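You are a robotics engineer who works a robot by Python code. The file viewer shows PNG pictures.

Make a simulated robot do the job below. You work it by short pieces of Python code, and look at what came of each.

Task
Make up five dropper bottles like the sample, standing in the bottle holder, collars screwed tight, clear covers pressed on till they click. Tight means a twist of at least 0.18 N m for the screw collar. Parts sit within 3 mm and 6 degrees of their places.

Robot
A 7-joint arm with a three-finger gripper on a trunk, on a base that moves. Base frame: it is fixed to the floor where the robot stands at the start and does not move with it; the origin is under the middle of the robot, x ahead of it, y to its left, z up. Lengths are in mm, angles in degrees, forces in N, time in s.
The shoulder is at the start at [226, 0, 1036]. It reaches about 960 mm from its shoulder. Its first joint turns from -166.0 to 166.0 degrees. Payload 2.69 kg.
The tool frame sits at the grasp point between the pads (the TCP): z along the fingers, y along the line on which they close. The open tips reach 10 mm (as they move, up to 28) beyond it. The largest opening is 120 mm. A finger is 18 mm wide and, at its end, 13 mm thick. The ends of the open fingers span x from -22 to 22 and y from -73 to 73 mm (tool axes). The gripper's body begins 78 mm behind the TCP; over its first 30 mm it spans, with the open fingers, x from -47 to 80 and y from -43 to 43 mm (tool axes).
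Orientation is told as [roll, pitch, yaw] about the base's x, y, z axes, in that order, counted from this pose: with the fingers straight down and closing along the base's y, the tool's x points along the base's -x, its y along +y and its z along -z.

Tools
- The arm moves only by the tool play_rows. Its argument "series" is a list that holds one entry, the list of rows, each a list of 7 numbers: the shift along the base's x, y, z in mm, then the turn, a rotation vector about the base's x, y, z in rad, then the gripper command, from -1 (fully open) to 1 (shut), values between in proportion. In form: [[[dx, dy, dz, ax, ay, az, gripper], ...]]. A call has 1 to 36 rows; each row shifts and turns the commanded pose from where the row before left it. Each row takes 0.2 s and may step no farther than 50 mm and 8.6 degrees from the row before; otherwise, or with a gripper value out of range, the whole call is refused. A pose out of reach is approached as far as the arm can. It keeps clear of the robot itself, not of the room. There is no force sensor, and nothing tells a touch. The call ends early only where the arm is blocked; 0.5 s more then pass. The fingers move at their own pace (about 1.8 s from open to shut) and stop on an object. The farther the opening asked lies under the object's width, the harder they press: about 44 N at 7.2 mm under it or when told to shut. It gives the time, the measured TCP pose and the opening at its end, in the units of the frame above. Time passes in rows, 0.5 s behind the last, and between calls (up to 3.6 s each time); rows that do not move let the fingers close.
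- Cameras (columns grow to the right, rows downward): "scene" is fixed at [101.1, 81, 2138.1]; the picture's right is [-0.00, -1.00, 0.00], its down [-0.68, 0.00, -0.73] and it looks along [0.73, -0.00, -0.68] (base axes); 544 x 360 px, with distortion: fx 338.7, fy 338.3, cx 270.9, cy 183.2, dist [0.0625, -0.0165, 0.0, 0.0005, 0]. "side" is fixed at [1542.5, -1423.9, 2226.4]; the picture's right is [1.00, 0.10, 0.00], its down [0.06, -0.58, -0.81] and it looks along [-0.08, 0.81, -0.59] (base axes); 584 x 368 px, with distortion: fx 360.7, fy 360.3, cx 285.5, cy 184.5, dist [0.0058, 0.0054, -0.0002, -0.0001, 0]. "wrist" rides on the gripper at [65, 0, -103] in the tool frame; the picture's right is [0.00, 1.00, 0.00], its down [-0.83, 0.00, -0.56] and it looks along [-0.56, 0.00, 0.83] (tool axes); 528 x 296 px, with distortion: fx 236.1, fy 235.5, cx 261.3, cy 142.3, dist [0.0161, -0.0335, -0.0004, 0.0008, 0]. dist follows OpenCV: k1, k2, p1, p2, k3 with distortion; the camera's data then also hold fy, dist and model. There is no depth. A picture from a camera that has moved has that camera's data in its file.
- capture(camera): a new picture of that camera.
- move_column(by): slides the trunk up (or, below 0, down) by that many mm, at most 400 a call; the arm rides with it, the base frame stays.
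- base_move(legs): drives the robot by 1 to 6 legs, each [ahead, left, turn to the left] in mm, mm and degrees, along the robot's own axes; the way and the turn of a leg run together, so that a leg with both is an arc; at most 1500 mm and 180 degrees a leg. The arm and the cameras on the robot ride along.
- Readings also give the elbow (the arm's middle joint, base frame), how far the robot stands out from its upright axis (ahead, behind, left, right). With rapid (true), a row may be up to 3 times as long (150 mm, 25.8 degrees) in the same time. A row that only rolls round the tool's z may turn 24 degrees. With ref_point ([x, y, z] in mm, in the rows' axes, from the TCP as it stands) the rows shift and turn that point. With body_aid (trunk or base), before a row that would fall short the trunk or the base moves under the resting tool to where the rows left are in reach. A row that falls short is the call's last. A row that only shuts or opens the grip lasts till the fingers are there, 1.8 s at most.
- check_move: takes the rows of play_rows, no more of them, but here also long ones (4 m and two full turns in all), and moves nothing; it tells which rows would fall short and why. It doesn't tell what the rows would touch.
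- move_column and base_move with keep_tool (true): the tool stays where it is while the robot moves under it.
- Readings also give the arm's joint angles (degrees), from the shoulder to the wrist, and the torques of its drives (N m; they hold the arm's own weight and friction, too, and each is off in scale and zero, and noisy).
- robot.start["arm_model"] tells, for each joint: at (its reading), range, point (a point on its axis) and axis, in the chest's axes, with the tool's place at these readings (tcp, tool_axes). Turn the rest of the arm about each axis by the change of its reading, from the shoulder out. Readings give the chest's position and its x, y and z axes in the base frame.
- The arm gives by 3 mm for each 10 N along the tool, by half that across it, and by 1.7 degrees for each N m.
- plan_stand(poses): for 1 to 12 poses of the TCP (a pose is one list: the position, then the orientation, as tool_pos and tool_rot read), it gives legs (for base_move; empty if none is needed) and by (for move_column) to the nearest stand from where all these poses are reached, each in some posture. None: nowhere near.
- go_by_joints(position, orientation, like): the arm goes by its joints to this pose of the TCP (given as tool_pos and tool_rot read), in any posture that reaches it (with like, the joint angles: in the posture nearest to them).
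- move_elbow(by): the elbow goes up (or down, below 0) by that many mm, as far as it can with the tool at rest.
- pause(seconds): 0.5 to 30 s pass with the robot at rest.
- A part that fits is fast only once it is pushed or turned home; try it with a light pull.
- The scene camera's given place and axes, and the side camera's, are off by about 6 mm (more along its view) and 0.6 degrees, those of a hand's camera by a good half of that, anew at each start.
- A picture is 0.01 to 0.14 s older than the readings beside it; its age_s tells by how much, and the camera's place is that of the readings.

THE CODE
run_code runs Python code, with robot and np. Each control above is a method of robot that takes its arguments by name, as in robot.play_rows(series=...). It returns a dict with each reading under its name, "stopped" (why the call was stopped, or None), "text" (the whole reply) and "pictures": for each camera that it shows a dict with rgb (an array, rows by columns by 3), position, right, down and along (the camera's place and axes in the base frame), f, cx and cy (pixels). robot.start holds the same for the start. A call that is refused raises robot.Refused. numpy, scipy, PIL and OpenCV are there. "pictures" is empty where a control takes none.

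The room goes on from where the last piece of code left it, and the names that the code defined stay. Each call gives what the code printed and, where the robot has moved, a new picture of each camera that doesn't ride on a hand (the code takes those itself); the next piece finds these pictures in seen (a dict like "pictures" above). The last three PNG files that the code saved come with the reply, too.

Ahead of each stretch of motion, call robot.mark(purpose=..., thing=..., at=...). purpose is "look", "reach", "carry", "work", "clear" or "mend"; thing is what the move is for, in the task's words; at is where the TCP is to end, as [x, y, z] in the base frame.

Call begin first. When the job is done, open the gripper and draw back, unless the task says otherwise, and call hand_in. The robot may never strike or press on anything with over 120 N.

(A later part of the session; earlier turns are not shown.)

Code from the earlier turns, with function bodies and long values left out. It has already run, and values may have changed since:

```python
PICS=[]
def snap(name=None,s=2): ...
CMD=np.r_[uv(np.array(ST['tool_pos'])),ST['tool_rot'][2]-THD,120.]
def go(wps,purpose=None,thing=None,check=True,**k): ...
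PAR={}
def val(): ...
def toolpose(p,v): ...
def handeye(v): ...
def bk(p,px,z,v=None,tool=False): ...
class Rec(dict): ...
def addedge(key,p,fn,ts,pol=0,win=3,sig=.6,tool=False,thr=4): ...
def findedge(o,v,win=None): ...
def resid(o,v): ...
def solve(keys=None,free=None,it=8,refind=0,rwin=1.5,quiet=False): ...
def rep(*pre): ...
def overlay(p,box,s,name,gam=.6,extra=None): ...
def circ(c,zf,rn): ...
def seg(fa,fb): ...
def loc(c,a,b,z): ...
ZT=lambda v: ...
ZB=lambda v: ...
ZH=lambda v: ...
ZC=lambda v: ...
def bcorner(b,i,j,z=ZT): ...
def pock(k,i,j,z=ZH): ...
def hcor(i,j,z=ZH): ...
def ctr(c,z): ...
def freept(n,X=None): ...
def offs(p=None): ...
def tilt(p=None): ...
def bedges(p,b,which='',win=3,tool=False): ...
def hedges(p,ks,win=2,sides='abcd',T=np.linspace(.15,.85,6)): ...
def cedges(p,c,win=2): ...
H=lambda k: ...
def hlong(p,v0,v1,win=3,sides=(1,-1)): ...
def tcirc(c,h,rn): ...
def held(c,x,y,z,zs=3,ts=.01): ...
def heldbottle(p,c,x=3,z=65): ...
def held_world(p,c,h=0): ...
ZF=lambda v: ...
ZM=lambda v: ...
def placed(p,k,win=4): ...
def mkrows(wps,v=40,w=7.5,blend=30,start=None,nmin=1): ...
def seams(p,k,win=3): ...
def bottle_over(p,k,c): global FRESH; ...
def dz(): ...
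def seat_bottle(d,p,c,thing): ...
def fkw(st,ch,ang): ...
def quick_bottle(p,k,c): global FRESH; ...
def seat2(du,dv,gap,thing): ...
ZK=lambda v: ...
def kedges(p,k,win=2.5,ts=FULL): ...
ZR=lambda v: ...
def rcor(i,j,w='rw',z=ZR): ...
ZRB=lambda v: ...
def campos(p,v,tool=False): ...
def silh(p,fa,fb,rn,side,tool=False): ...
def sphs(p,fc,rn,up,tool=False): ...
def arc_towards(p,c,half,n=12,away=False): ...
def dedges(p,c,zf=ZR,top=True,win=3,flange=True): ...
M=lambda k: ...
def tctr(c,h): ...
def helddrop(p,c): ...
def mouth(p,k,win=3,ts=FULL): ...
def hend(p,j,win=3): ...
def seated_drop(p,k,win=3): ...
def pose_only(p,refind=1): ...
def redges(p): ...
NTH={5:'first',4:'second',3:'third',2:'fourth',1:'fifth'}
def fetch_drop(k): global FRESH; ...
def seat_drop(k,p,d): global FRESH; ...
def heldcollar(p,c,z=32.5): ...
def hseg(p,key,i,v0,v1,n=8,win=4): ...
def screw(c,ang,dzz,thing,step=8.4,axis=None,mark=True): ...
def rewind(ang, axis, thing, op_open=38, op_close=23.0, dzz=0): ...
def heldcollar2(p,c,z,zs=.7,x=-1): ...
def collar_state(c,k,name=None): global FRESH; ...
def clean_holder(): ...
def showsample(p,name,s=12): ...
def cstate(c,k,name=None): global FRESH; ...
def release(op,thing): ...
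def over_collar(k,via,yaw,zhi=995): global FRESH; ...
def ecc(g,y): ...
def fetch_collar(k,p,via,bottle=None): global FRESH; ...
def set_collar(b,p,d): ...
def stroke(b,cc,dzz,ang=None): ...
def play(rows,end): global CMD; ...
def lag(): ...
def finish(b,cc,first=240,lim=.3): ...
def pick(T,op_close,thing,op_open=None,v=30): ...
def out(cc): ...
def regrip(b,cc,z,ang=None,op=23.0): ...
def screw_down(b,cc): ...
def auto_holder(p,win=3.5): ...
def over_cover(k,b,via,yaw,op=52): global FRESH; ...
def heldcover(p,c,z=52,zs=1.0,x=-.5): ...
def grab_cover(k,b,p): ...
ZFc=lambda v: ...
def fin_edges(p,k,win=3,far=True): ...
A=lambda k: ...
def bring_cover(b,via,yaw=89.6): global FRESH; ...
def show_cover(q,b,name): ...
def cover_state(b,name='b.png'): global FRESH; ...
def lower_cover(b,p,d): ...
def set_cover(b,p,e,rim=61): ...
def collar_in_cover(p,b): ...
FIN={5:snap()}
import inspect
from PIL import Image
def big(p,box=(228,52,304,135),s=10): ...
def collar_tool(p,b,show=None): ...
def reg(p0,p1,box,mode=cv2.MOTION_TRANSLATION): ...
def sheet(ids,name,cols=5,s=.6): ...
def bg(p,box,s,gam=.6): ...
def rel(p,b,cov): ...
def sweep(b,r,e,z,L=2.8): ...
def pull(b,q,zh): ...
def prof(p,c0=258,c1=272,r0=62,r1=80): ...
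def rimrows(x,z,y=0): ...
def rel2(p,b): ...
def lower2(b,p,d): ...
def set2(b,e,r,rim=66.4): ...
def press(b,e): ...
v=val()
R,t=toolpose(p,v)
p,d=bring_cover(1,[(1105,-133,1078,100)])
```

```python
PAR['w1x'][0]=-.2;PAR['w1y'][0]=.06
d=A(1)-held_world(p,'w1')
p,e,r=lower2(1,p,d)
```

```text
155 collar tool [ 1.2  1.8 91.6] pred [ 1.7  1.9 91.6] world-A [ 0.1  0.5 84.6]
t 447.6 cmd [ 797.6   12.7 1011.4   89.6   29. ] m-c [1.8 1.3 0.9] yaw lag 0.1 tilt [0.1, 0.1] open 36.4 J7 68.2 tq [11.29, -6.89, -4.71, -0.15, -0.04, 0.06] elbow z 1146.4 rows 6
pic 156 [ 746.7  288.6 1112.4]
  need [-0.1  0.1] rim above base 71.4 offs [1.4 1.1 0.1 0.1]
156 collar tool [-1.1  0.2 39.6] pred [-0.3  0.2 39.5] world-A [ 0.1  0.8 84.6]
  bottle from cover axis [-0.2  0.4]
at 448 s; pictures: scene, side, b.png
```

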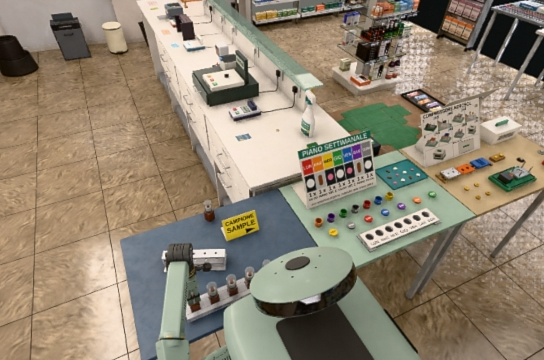

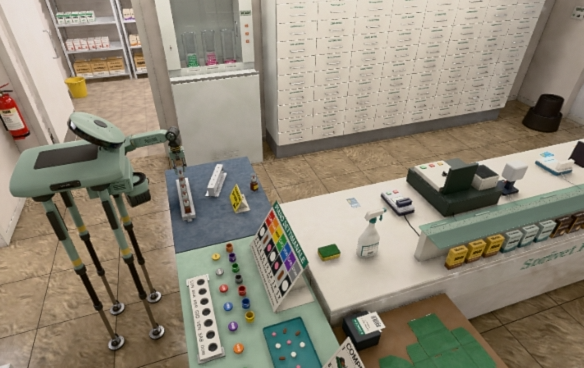

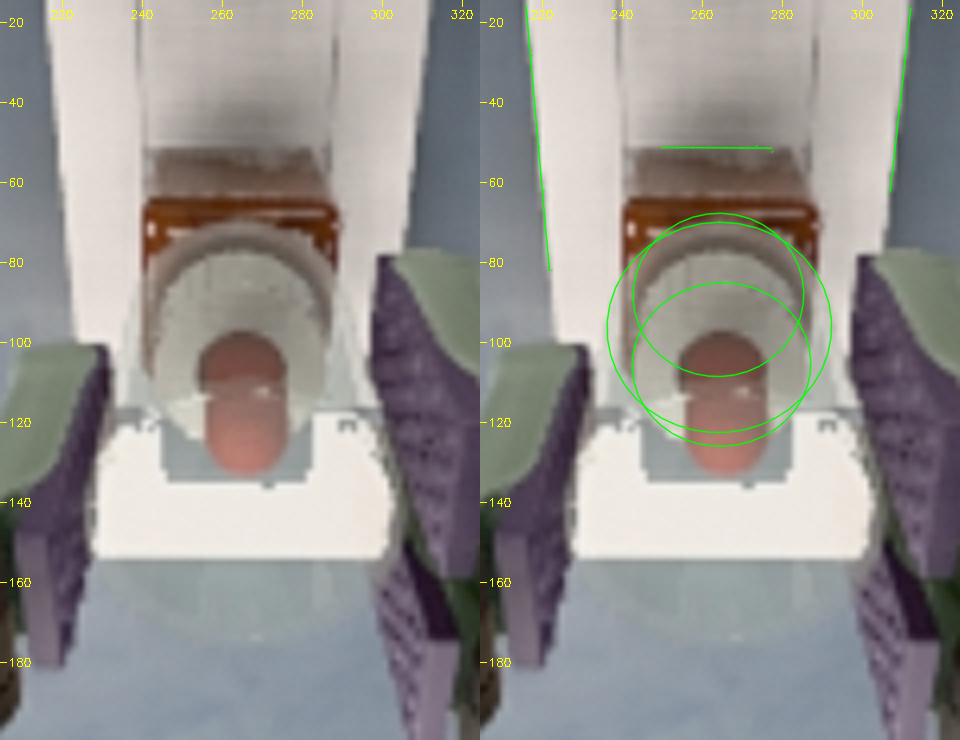

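```python
p,e,r=set2(1,e,r+np.array([.45,.05]),rim=66.4)
```

```text
t 448.9 cmd [ 797.9   13.1 1006.5   89.6   29. ] m-c [0.7 0.9 0.3] yaw lag 0.1 tilt [0.0, 0.0] open 36.4 J7 68.1 tq [10.62, -6.58, -4.45, -0.16, -0.01, -0.02] elbow z 1146.6 rows 5
pic 157 [ 745.1  288.1 1108.5]
  need [0.6 0. ] rim above base 66.4 offs [0.2 0.6 0.  0.1]
157 collar tool [-1.  -0.6 34.6] pred [-0.3 -0.5 34.6] world-A [ 0.   0.7 84.6]
  bottle from cover axis [0.6 0.4]
at 449 s; pictures: scene, side, b.png
```

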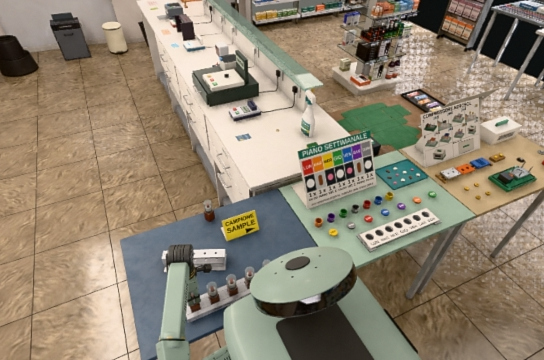

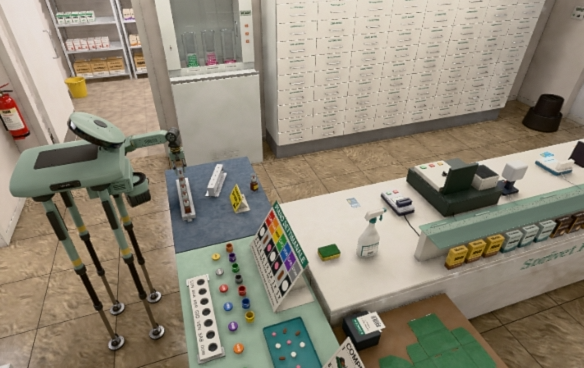

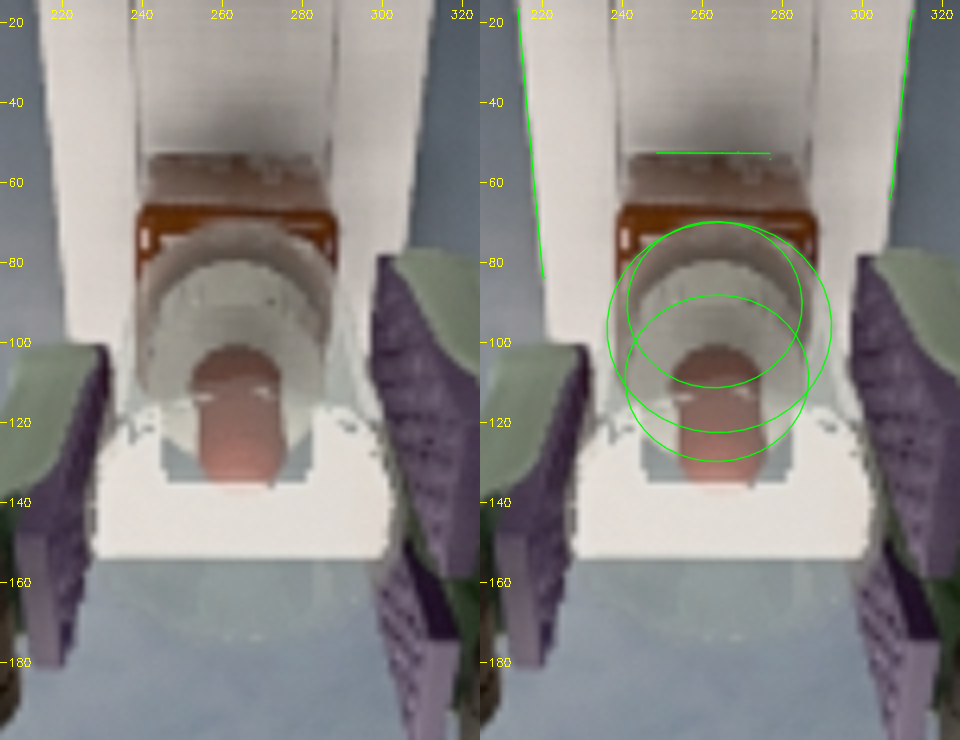

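```python
b=1;zh=A(b)[2]+PAR['w1z'][0]+57.3
go([(CMD[0]+1.0,CMD[1]+.6,CMD[2]-.4),(CMD[0]+1.0,CMD[1]+.6,CMD[2]-4.2)],'work',NTH[b]+' clear cover',blend=.4,v=2.2)
p,e=cover_state(1);r=rel2(p,1)
if dz()<1.6:
    du,dv=.7*e[:2]
    go([(CMD[0]+du,CMD[1]+dv,zh+2),(CMD[0]+du,CMD[1]+dv,zh-7.5)],'work',NTH[b]+' clear cover',blend=1.2,v=4.5)
    q,e=cover_state(b);h=collar_in_cover(q,b)
    if h>11.0: p,e,h=pull(1,q,zh)
```

```text
t 450.1 cmd [ 798.9   13.7 1002.3   89.6   29. ] m-c [ 2.1  2.  -0.2] yaw lag 0.1 tilt [0.1, 0.1] open 36.4 J7 68.2 tq [11.13, -7.22, -4.46, -0.04, 0.03, -0.01] elbow z 1142.6 rows 4
pic 158 [ 747.8  290.3 1104.4]
  need [-0.5 -1.1] rim above base 62.1 offs [ 0.4  1.3 -0.  -0. ]
158 collar tool [-0.1  0.5 30.3] pred [ 0.9  0.6 30.3] world-A [ 0.1  1.  84.6]
  bottle from cover axis [-0.5 -0.5]
t 451.1 cmd [798.6  13.  989.9  89.6  29. ] m-c [-0.6 -0.9  5.2] yaw lag 0.2 tilt [-0.2, -0.2] open 36.4 J7 67.9 tq [9.09, -3.14, -1.94, -0.54, 0.17, -0.01] elbow z 1138.7 rows 5
pic 159 [ 745.4  289.1 1097.8]
  need [ 0.3 -0.4] rim above base 56.0 offs [-0.4  1.   6.2  0.1]
  collar bottom above rim 12.21 ecc -0.06 -0.08
t 452.1 cmd [ 798.6   13.  1003.9   89.6   29. ] m-c [ 0.5  0.6 -0.7] yaw lag 0.0 tilt [0.1, -0.1] open 36.4 J7 68.2 tq [10.56, -7.19, -4.75, -0.49, 0.0, 0.09] elbow z 1146.2 rows 3
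pic 160 [ 746.1  289.  1105.7]
  need [-0.1 -0.6] rim above base 63.6 offs [ 0.3  1.2 -0.2 -0.1]
  collar bottom above rim 11.82 ecc -0.12 -0.09
[('bulbtop', array([-0.1, -0.1])), ('collar', array([ 0., -0.])), ('shL', array([ 0.2, -0.1])), ('shR', array([-0.2, -0.1])), ('pocket', array([-0.6, -1.7]))]
at 452 s; pictures: scene, side, b.png, a.png
```

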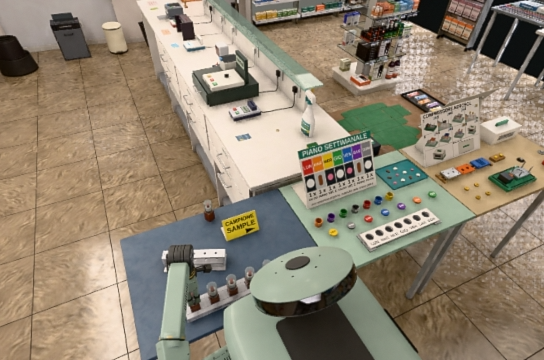

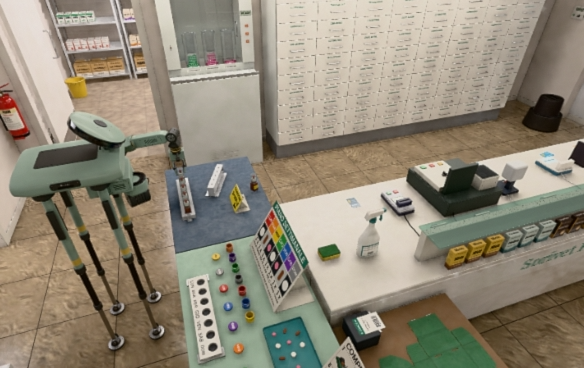

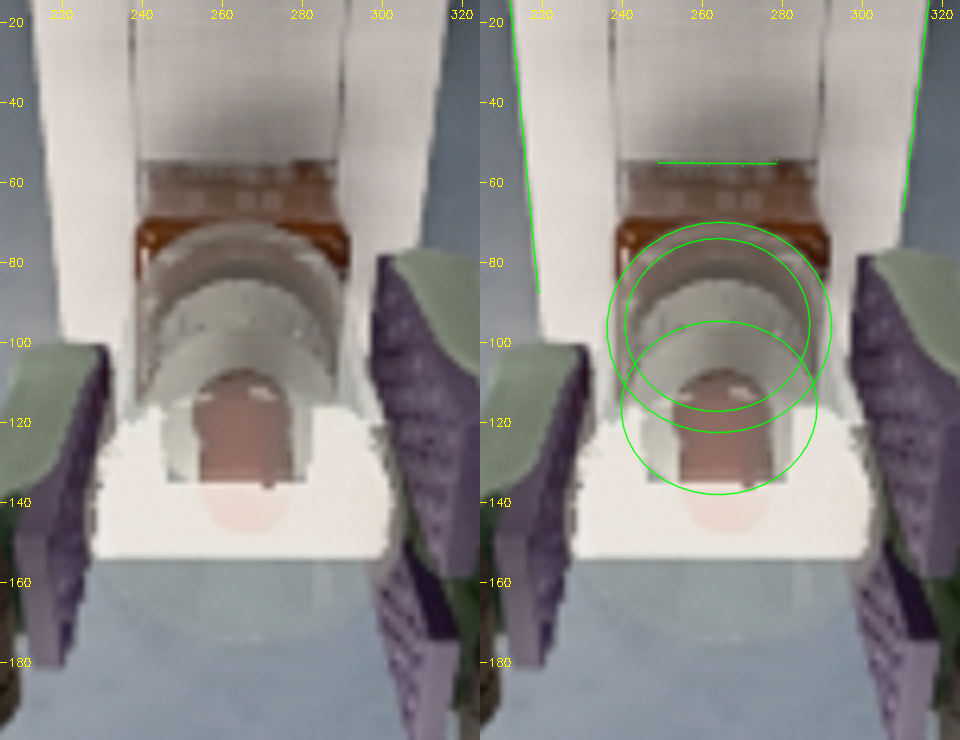

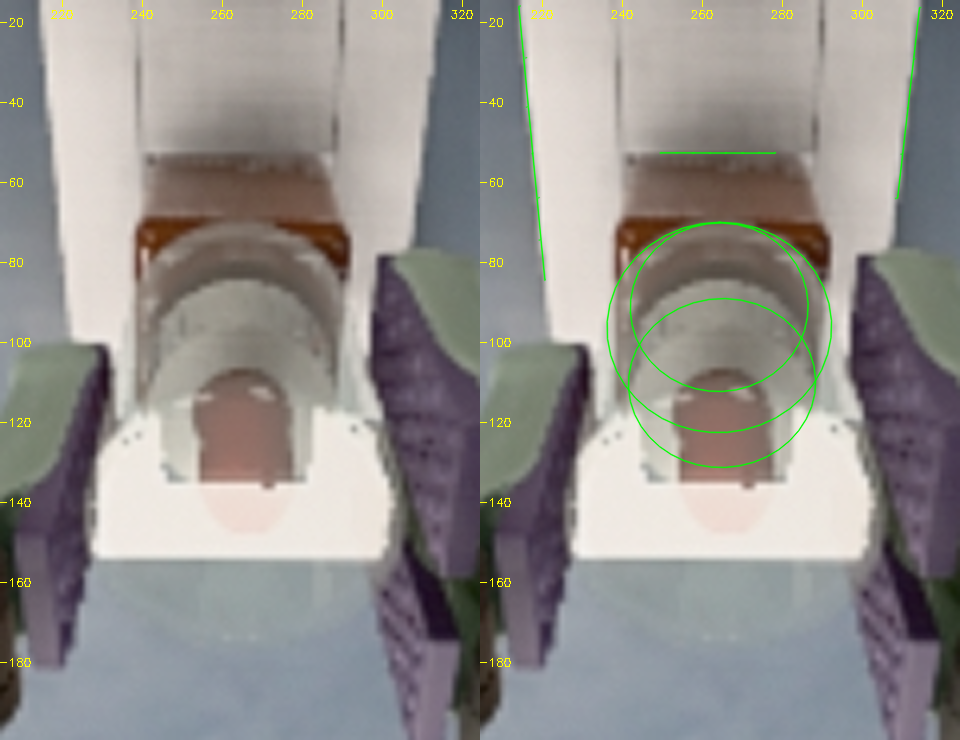

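```python
go([(CMD[0],CMD[1]-.2,996)],'work',NTH[1]+' clear cover',v=6)
release(52,NTH[1]+' clear cover')
FIN['c1']=snap('a.png')
go([(CMD[0],CMD[1],1050,CMD[3],52),(850,-10,1165,CMD[3],120)],'clear','finished bottles',blend=25,v=40)
p=snap('b.png')
sc=robot.capture(camera='scene')['pictures']['scene'];sd=robot.capture(camera='side')['pictures']['side']
Image.fromarray(np.hstack([np.asarray(Image.fromarray(sc['rgb']).crop((150,185,290,335)).resize((840,900),Image.BICUBIC)),np.asarray(Image.fromarray(sd['rgb']).crop((160,135,272,255)).resize((840,900),Image.BICUBIC))])).save('c.png')
```

```text
t 452.8 cmd [798.6  12.8 996.   89.6  29. ] m-c [1.2 1.8 1. ] yaw lag 0.0 tilt [0.1, 0.0] open 36.4 J7 68.1 tq [10.22, -6.39, -4.6, 0.04, -0.1, 0.0] elbow z 1141.0 rows 3
t 453.6 cmd [798.6  12.8 996.   89.6  52. ] m-c [ 1.3  1.8 -0.6] yaw lag 0.0 tilt [0.0, 0.0] open 52.3 J7 68.1 tq [11.17, -7.0, -4.98, -0.12, 0.04, 0.04] elbow z 1138.9 rows 1
pic 161 [ 747.7  290.4 1097.4]
NOT MOVED: would fall short: row 6, 7, 8 (row 6: the arm would meet the robot's body; short by 21.0 mm and 0.0 degrees; another posture of the arm reaches the last pose; with body_aid the robot looks for a place from which the rows are in reach)
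Traceback (most recent call last):
  File "code141", line 4, in <module>
    go([(CMD[0],CMD[1],1050,CMD[3],52),(850,-10,1165,CMD[3],120)],'clear','finished bottles',blend=25,v=40)
    ~~^^^^^^^^^^^^^^^^^^^^^^^^^^^^^^^^^^^^^^^^^^^^^^^^^^^^^^^^^^^^^^^^^^^^^^^^^^^^^^^^^^^^^^^^^^^^^^^^^^^^^
  File "code8", line 47, in go
    if 'every row is in reach' not in t: print('NOT MOVED:',t); raise RuntimeError('reach')
                                                                ^^^^^^^^^^^^^^^^^^^^^^^^^^^
RuntimeError: reach
at 454 s; pictures: scene, side, a.png
```

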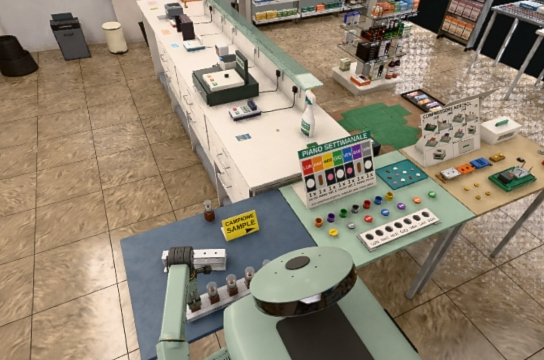

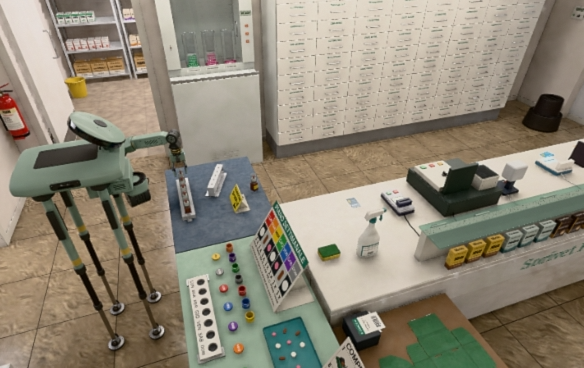

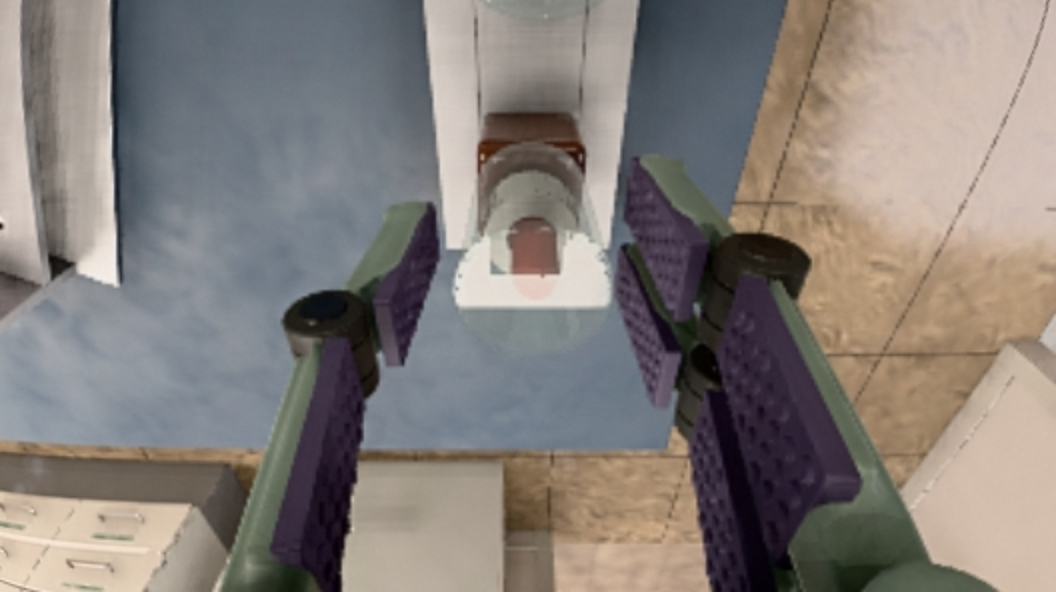

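```python
go([(CMD[0],CMD[1],1052,CMD[3],52),(930,-10,1105,CMD[3],120)],'clear','finished bottles',blend=20,v=40)
p=snap('b.png')
sc=robot.capture(camera='scene')['pictures']['scene'];sd=robot.capture(camera='side')['pictures']['side']
Image.fromarray(np.hstack([np.asarray(Image.fromarray(sc['rgb']).crop((150,185,290,335)).resize((840,900),Image.BICUBIC)),np.asarray(Image.fromarray(sd['rgb']).crop((160,135,272,255)).resize((840,900),Image.BICUBIC))])).save('c.png')
Image.fromarray(np.hstack([bg(x,(225,45,305,185),4,gam=1.0)//1 if False else np.asarray(Image.fromarray(x['rgb']).crop((225,45,305,185)).resize((320,560),Image.BICUBIC)) for x in [FIN['c1'],FIN['c2'],FIN['c3'],FIN['c4'],PICS[119]]])).save('a.png')
```

```text
t 455.6 cmd [ 930.   -10.  1105.    89.6  120. ] m-c [ 1.5  0.9 -1.6] yaw lag -0.1 tilt [0.1, 0.0] open 120.0 J7 64.8 tq [13.53, -7.67, -4.26, -0.13, -0.05, -0.04] elbow z 1190.0 rows 8
pic 162 [ 874.5  324.  1205.8]
at 456 s; pictures: scene, side, b.png, c.png, a.png
```

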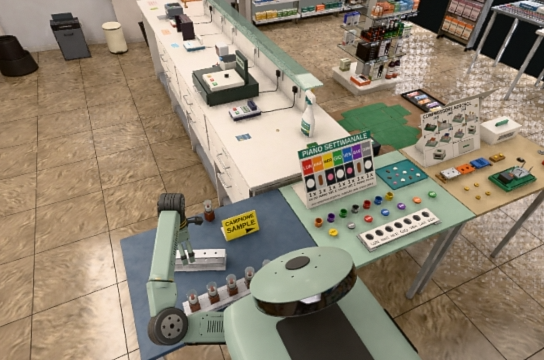

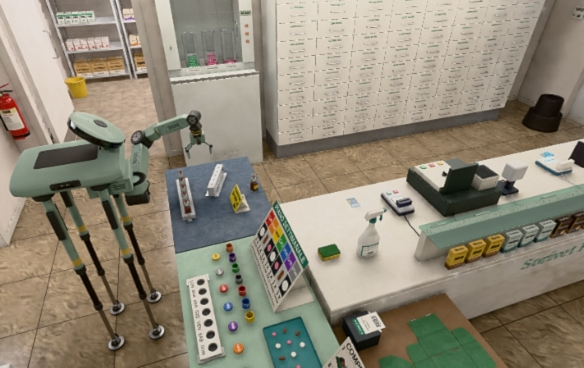

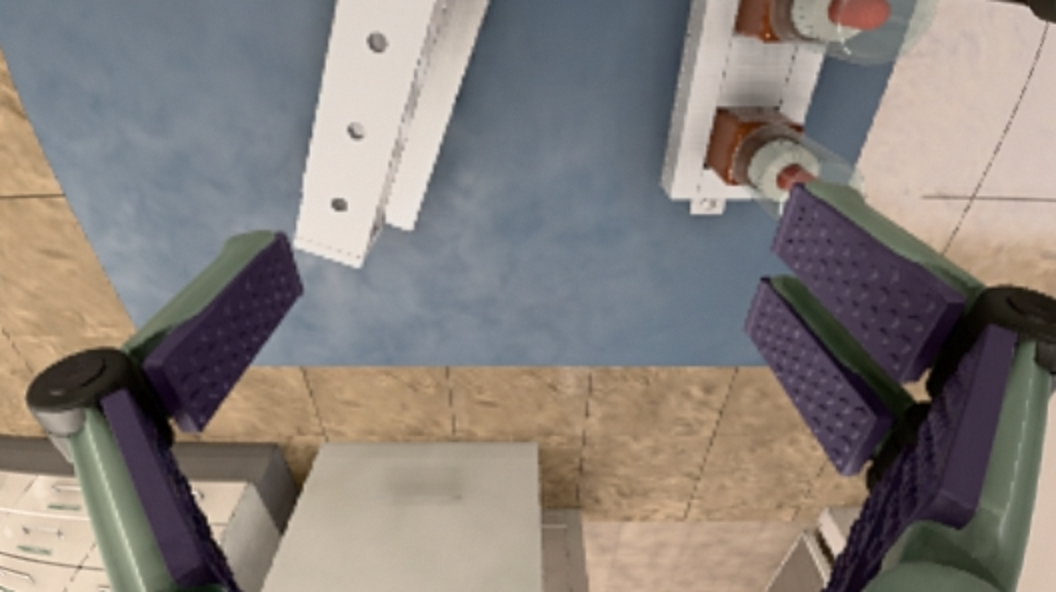

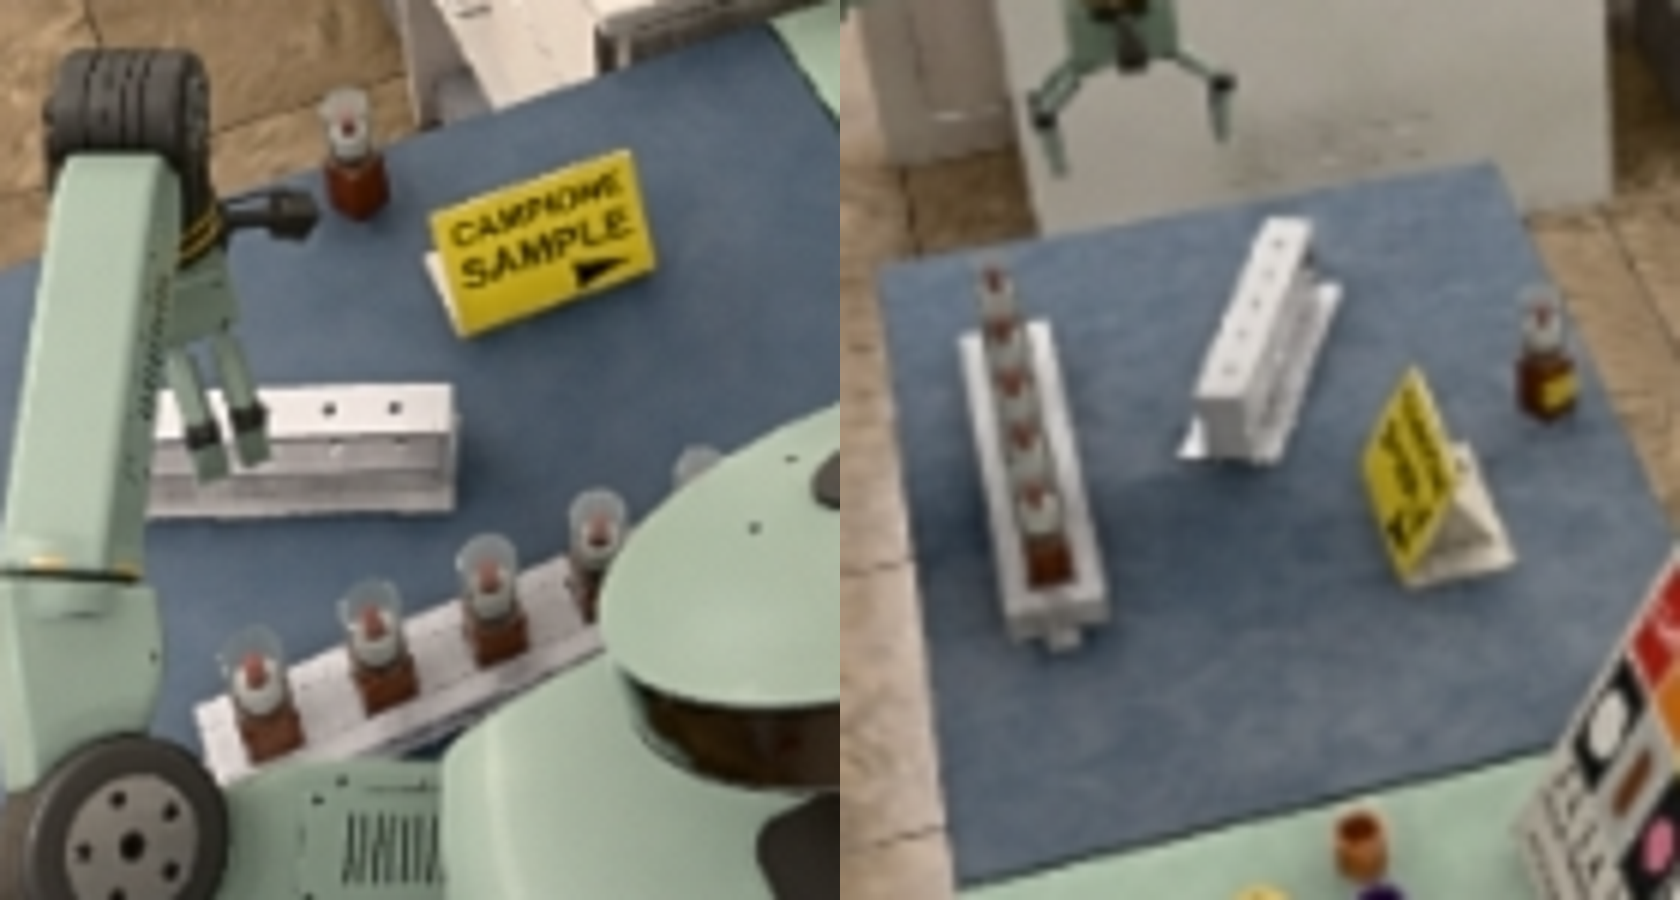

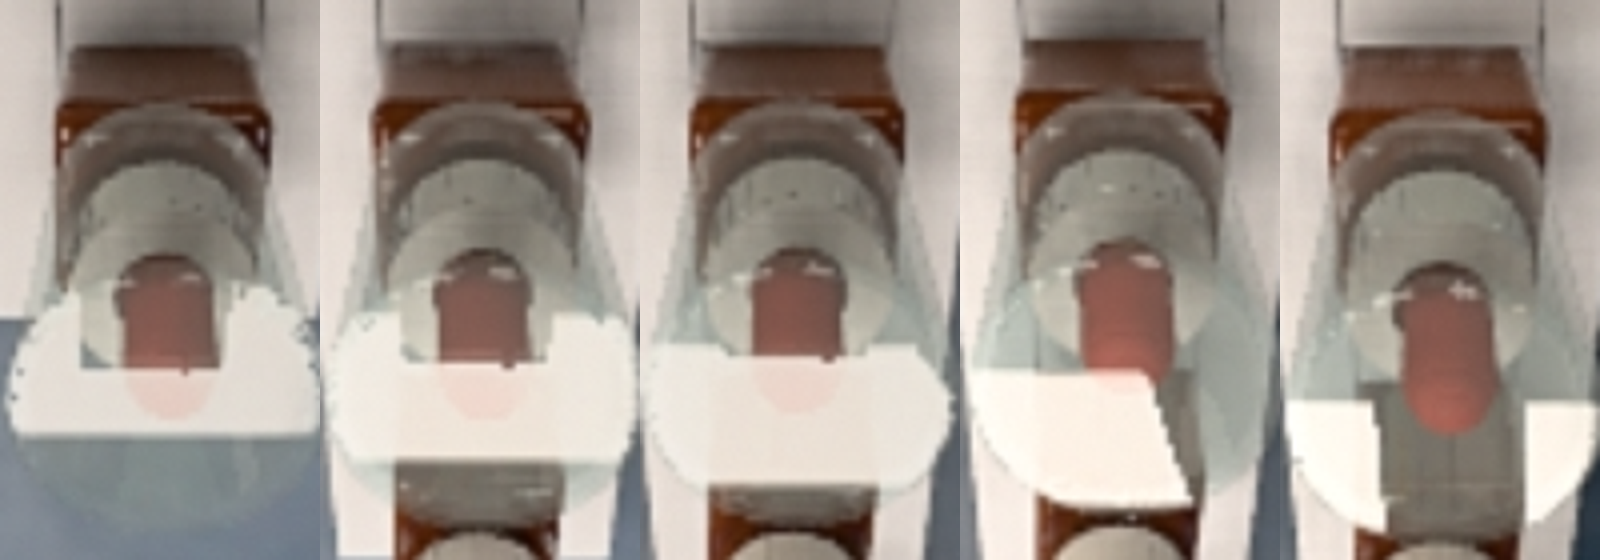

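```python
s0=robot.start['pictures']
a=np.hstack([np.asarray(Image.fromarray(x['rgb']).crop((160,130,400,330)).resize((840,700),Image.BICUBIC)) for x in (s0['side'],sd)])
Image.fromarray(a).save('a.png')
b_=np.hstack([np.asarray(Image.fromarray(x['rgb']).crop((150,130,450,330)).resize((840,560),Image.BICUBIC)) for x in (s0['scene'],sc)])
Image.fromarray(b_).save('b.png')
```

```text
at 456 s; pictures: a.png, b.png
```

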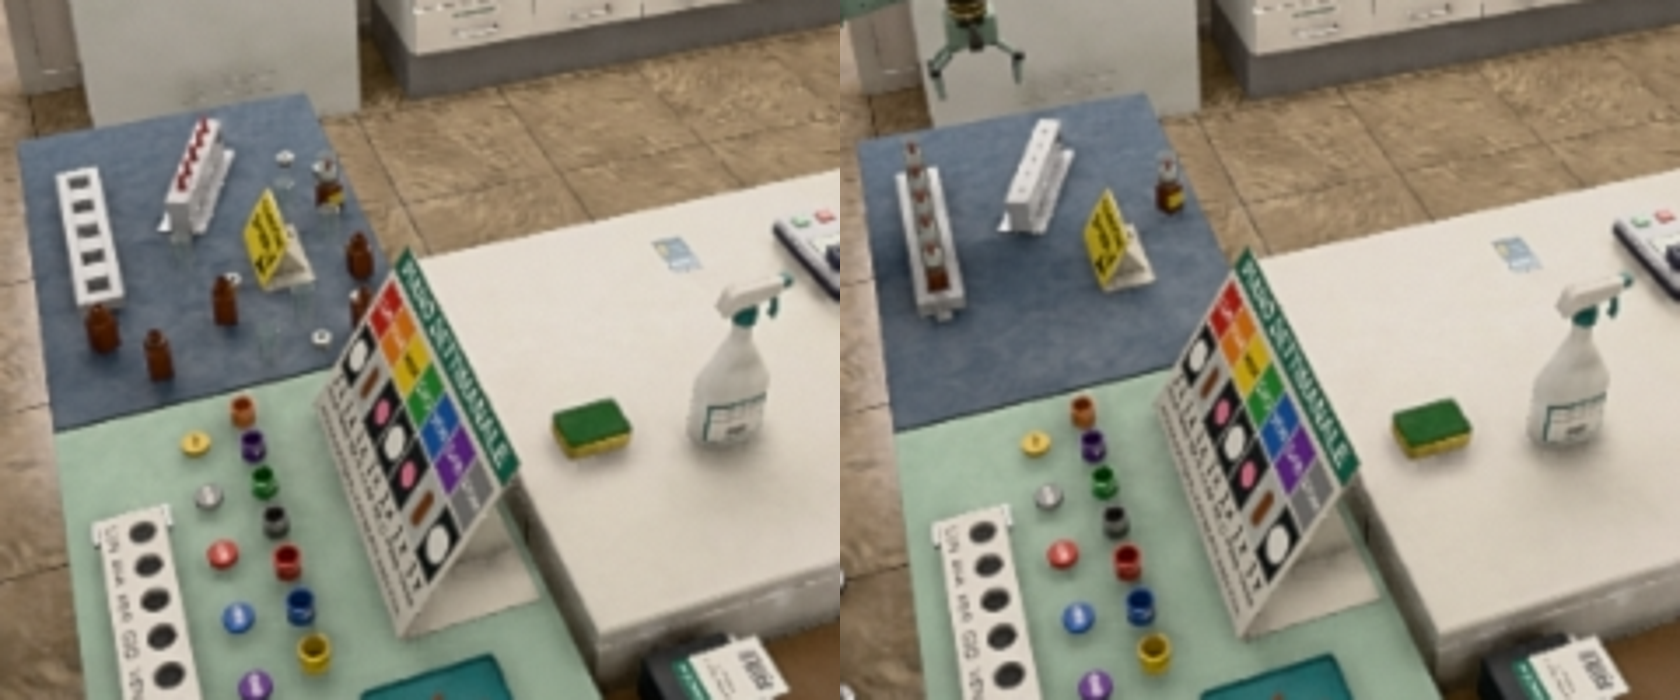

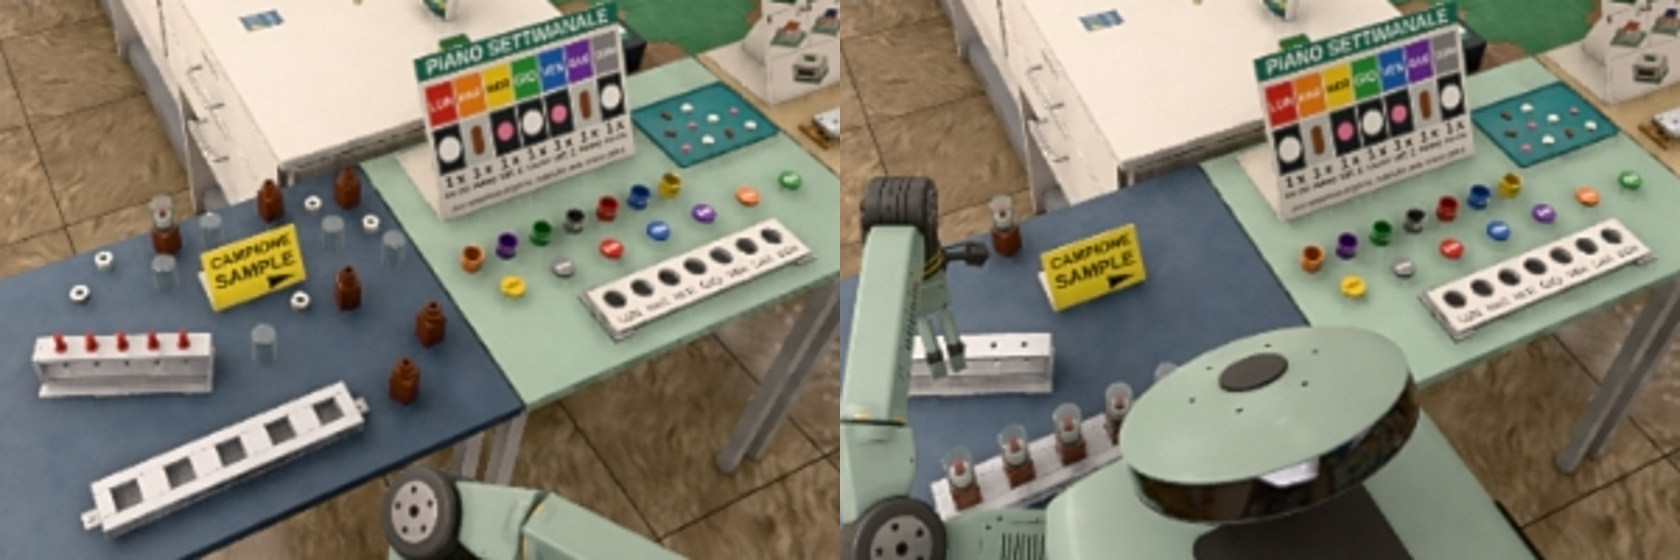

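Request:
hand_in()

```text
Handed in.
```

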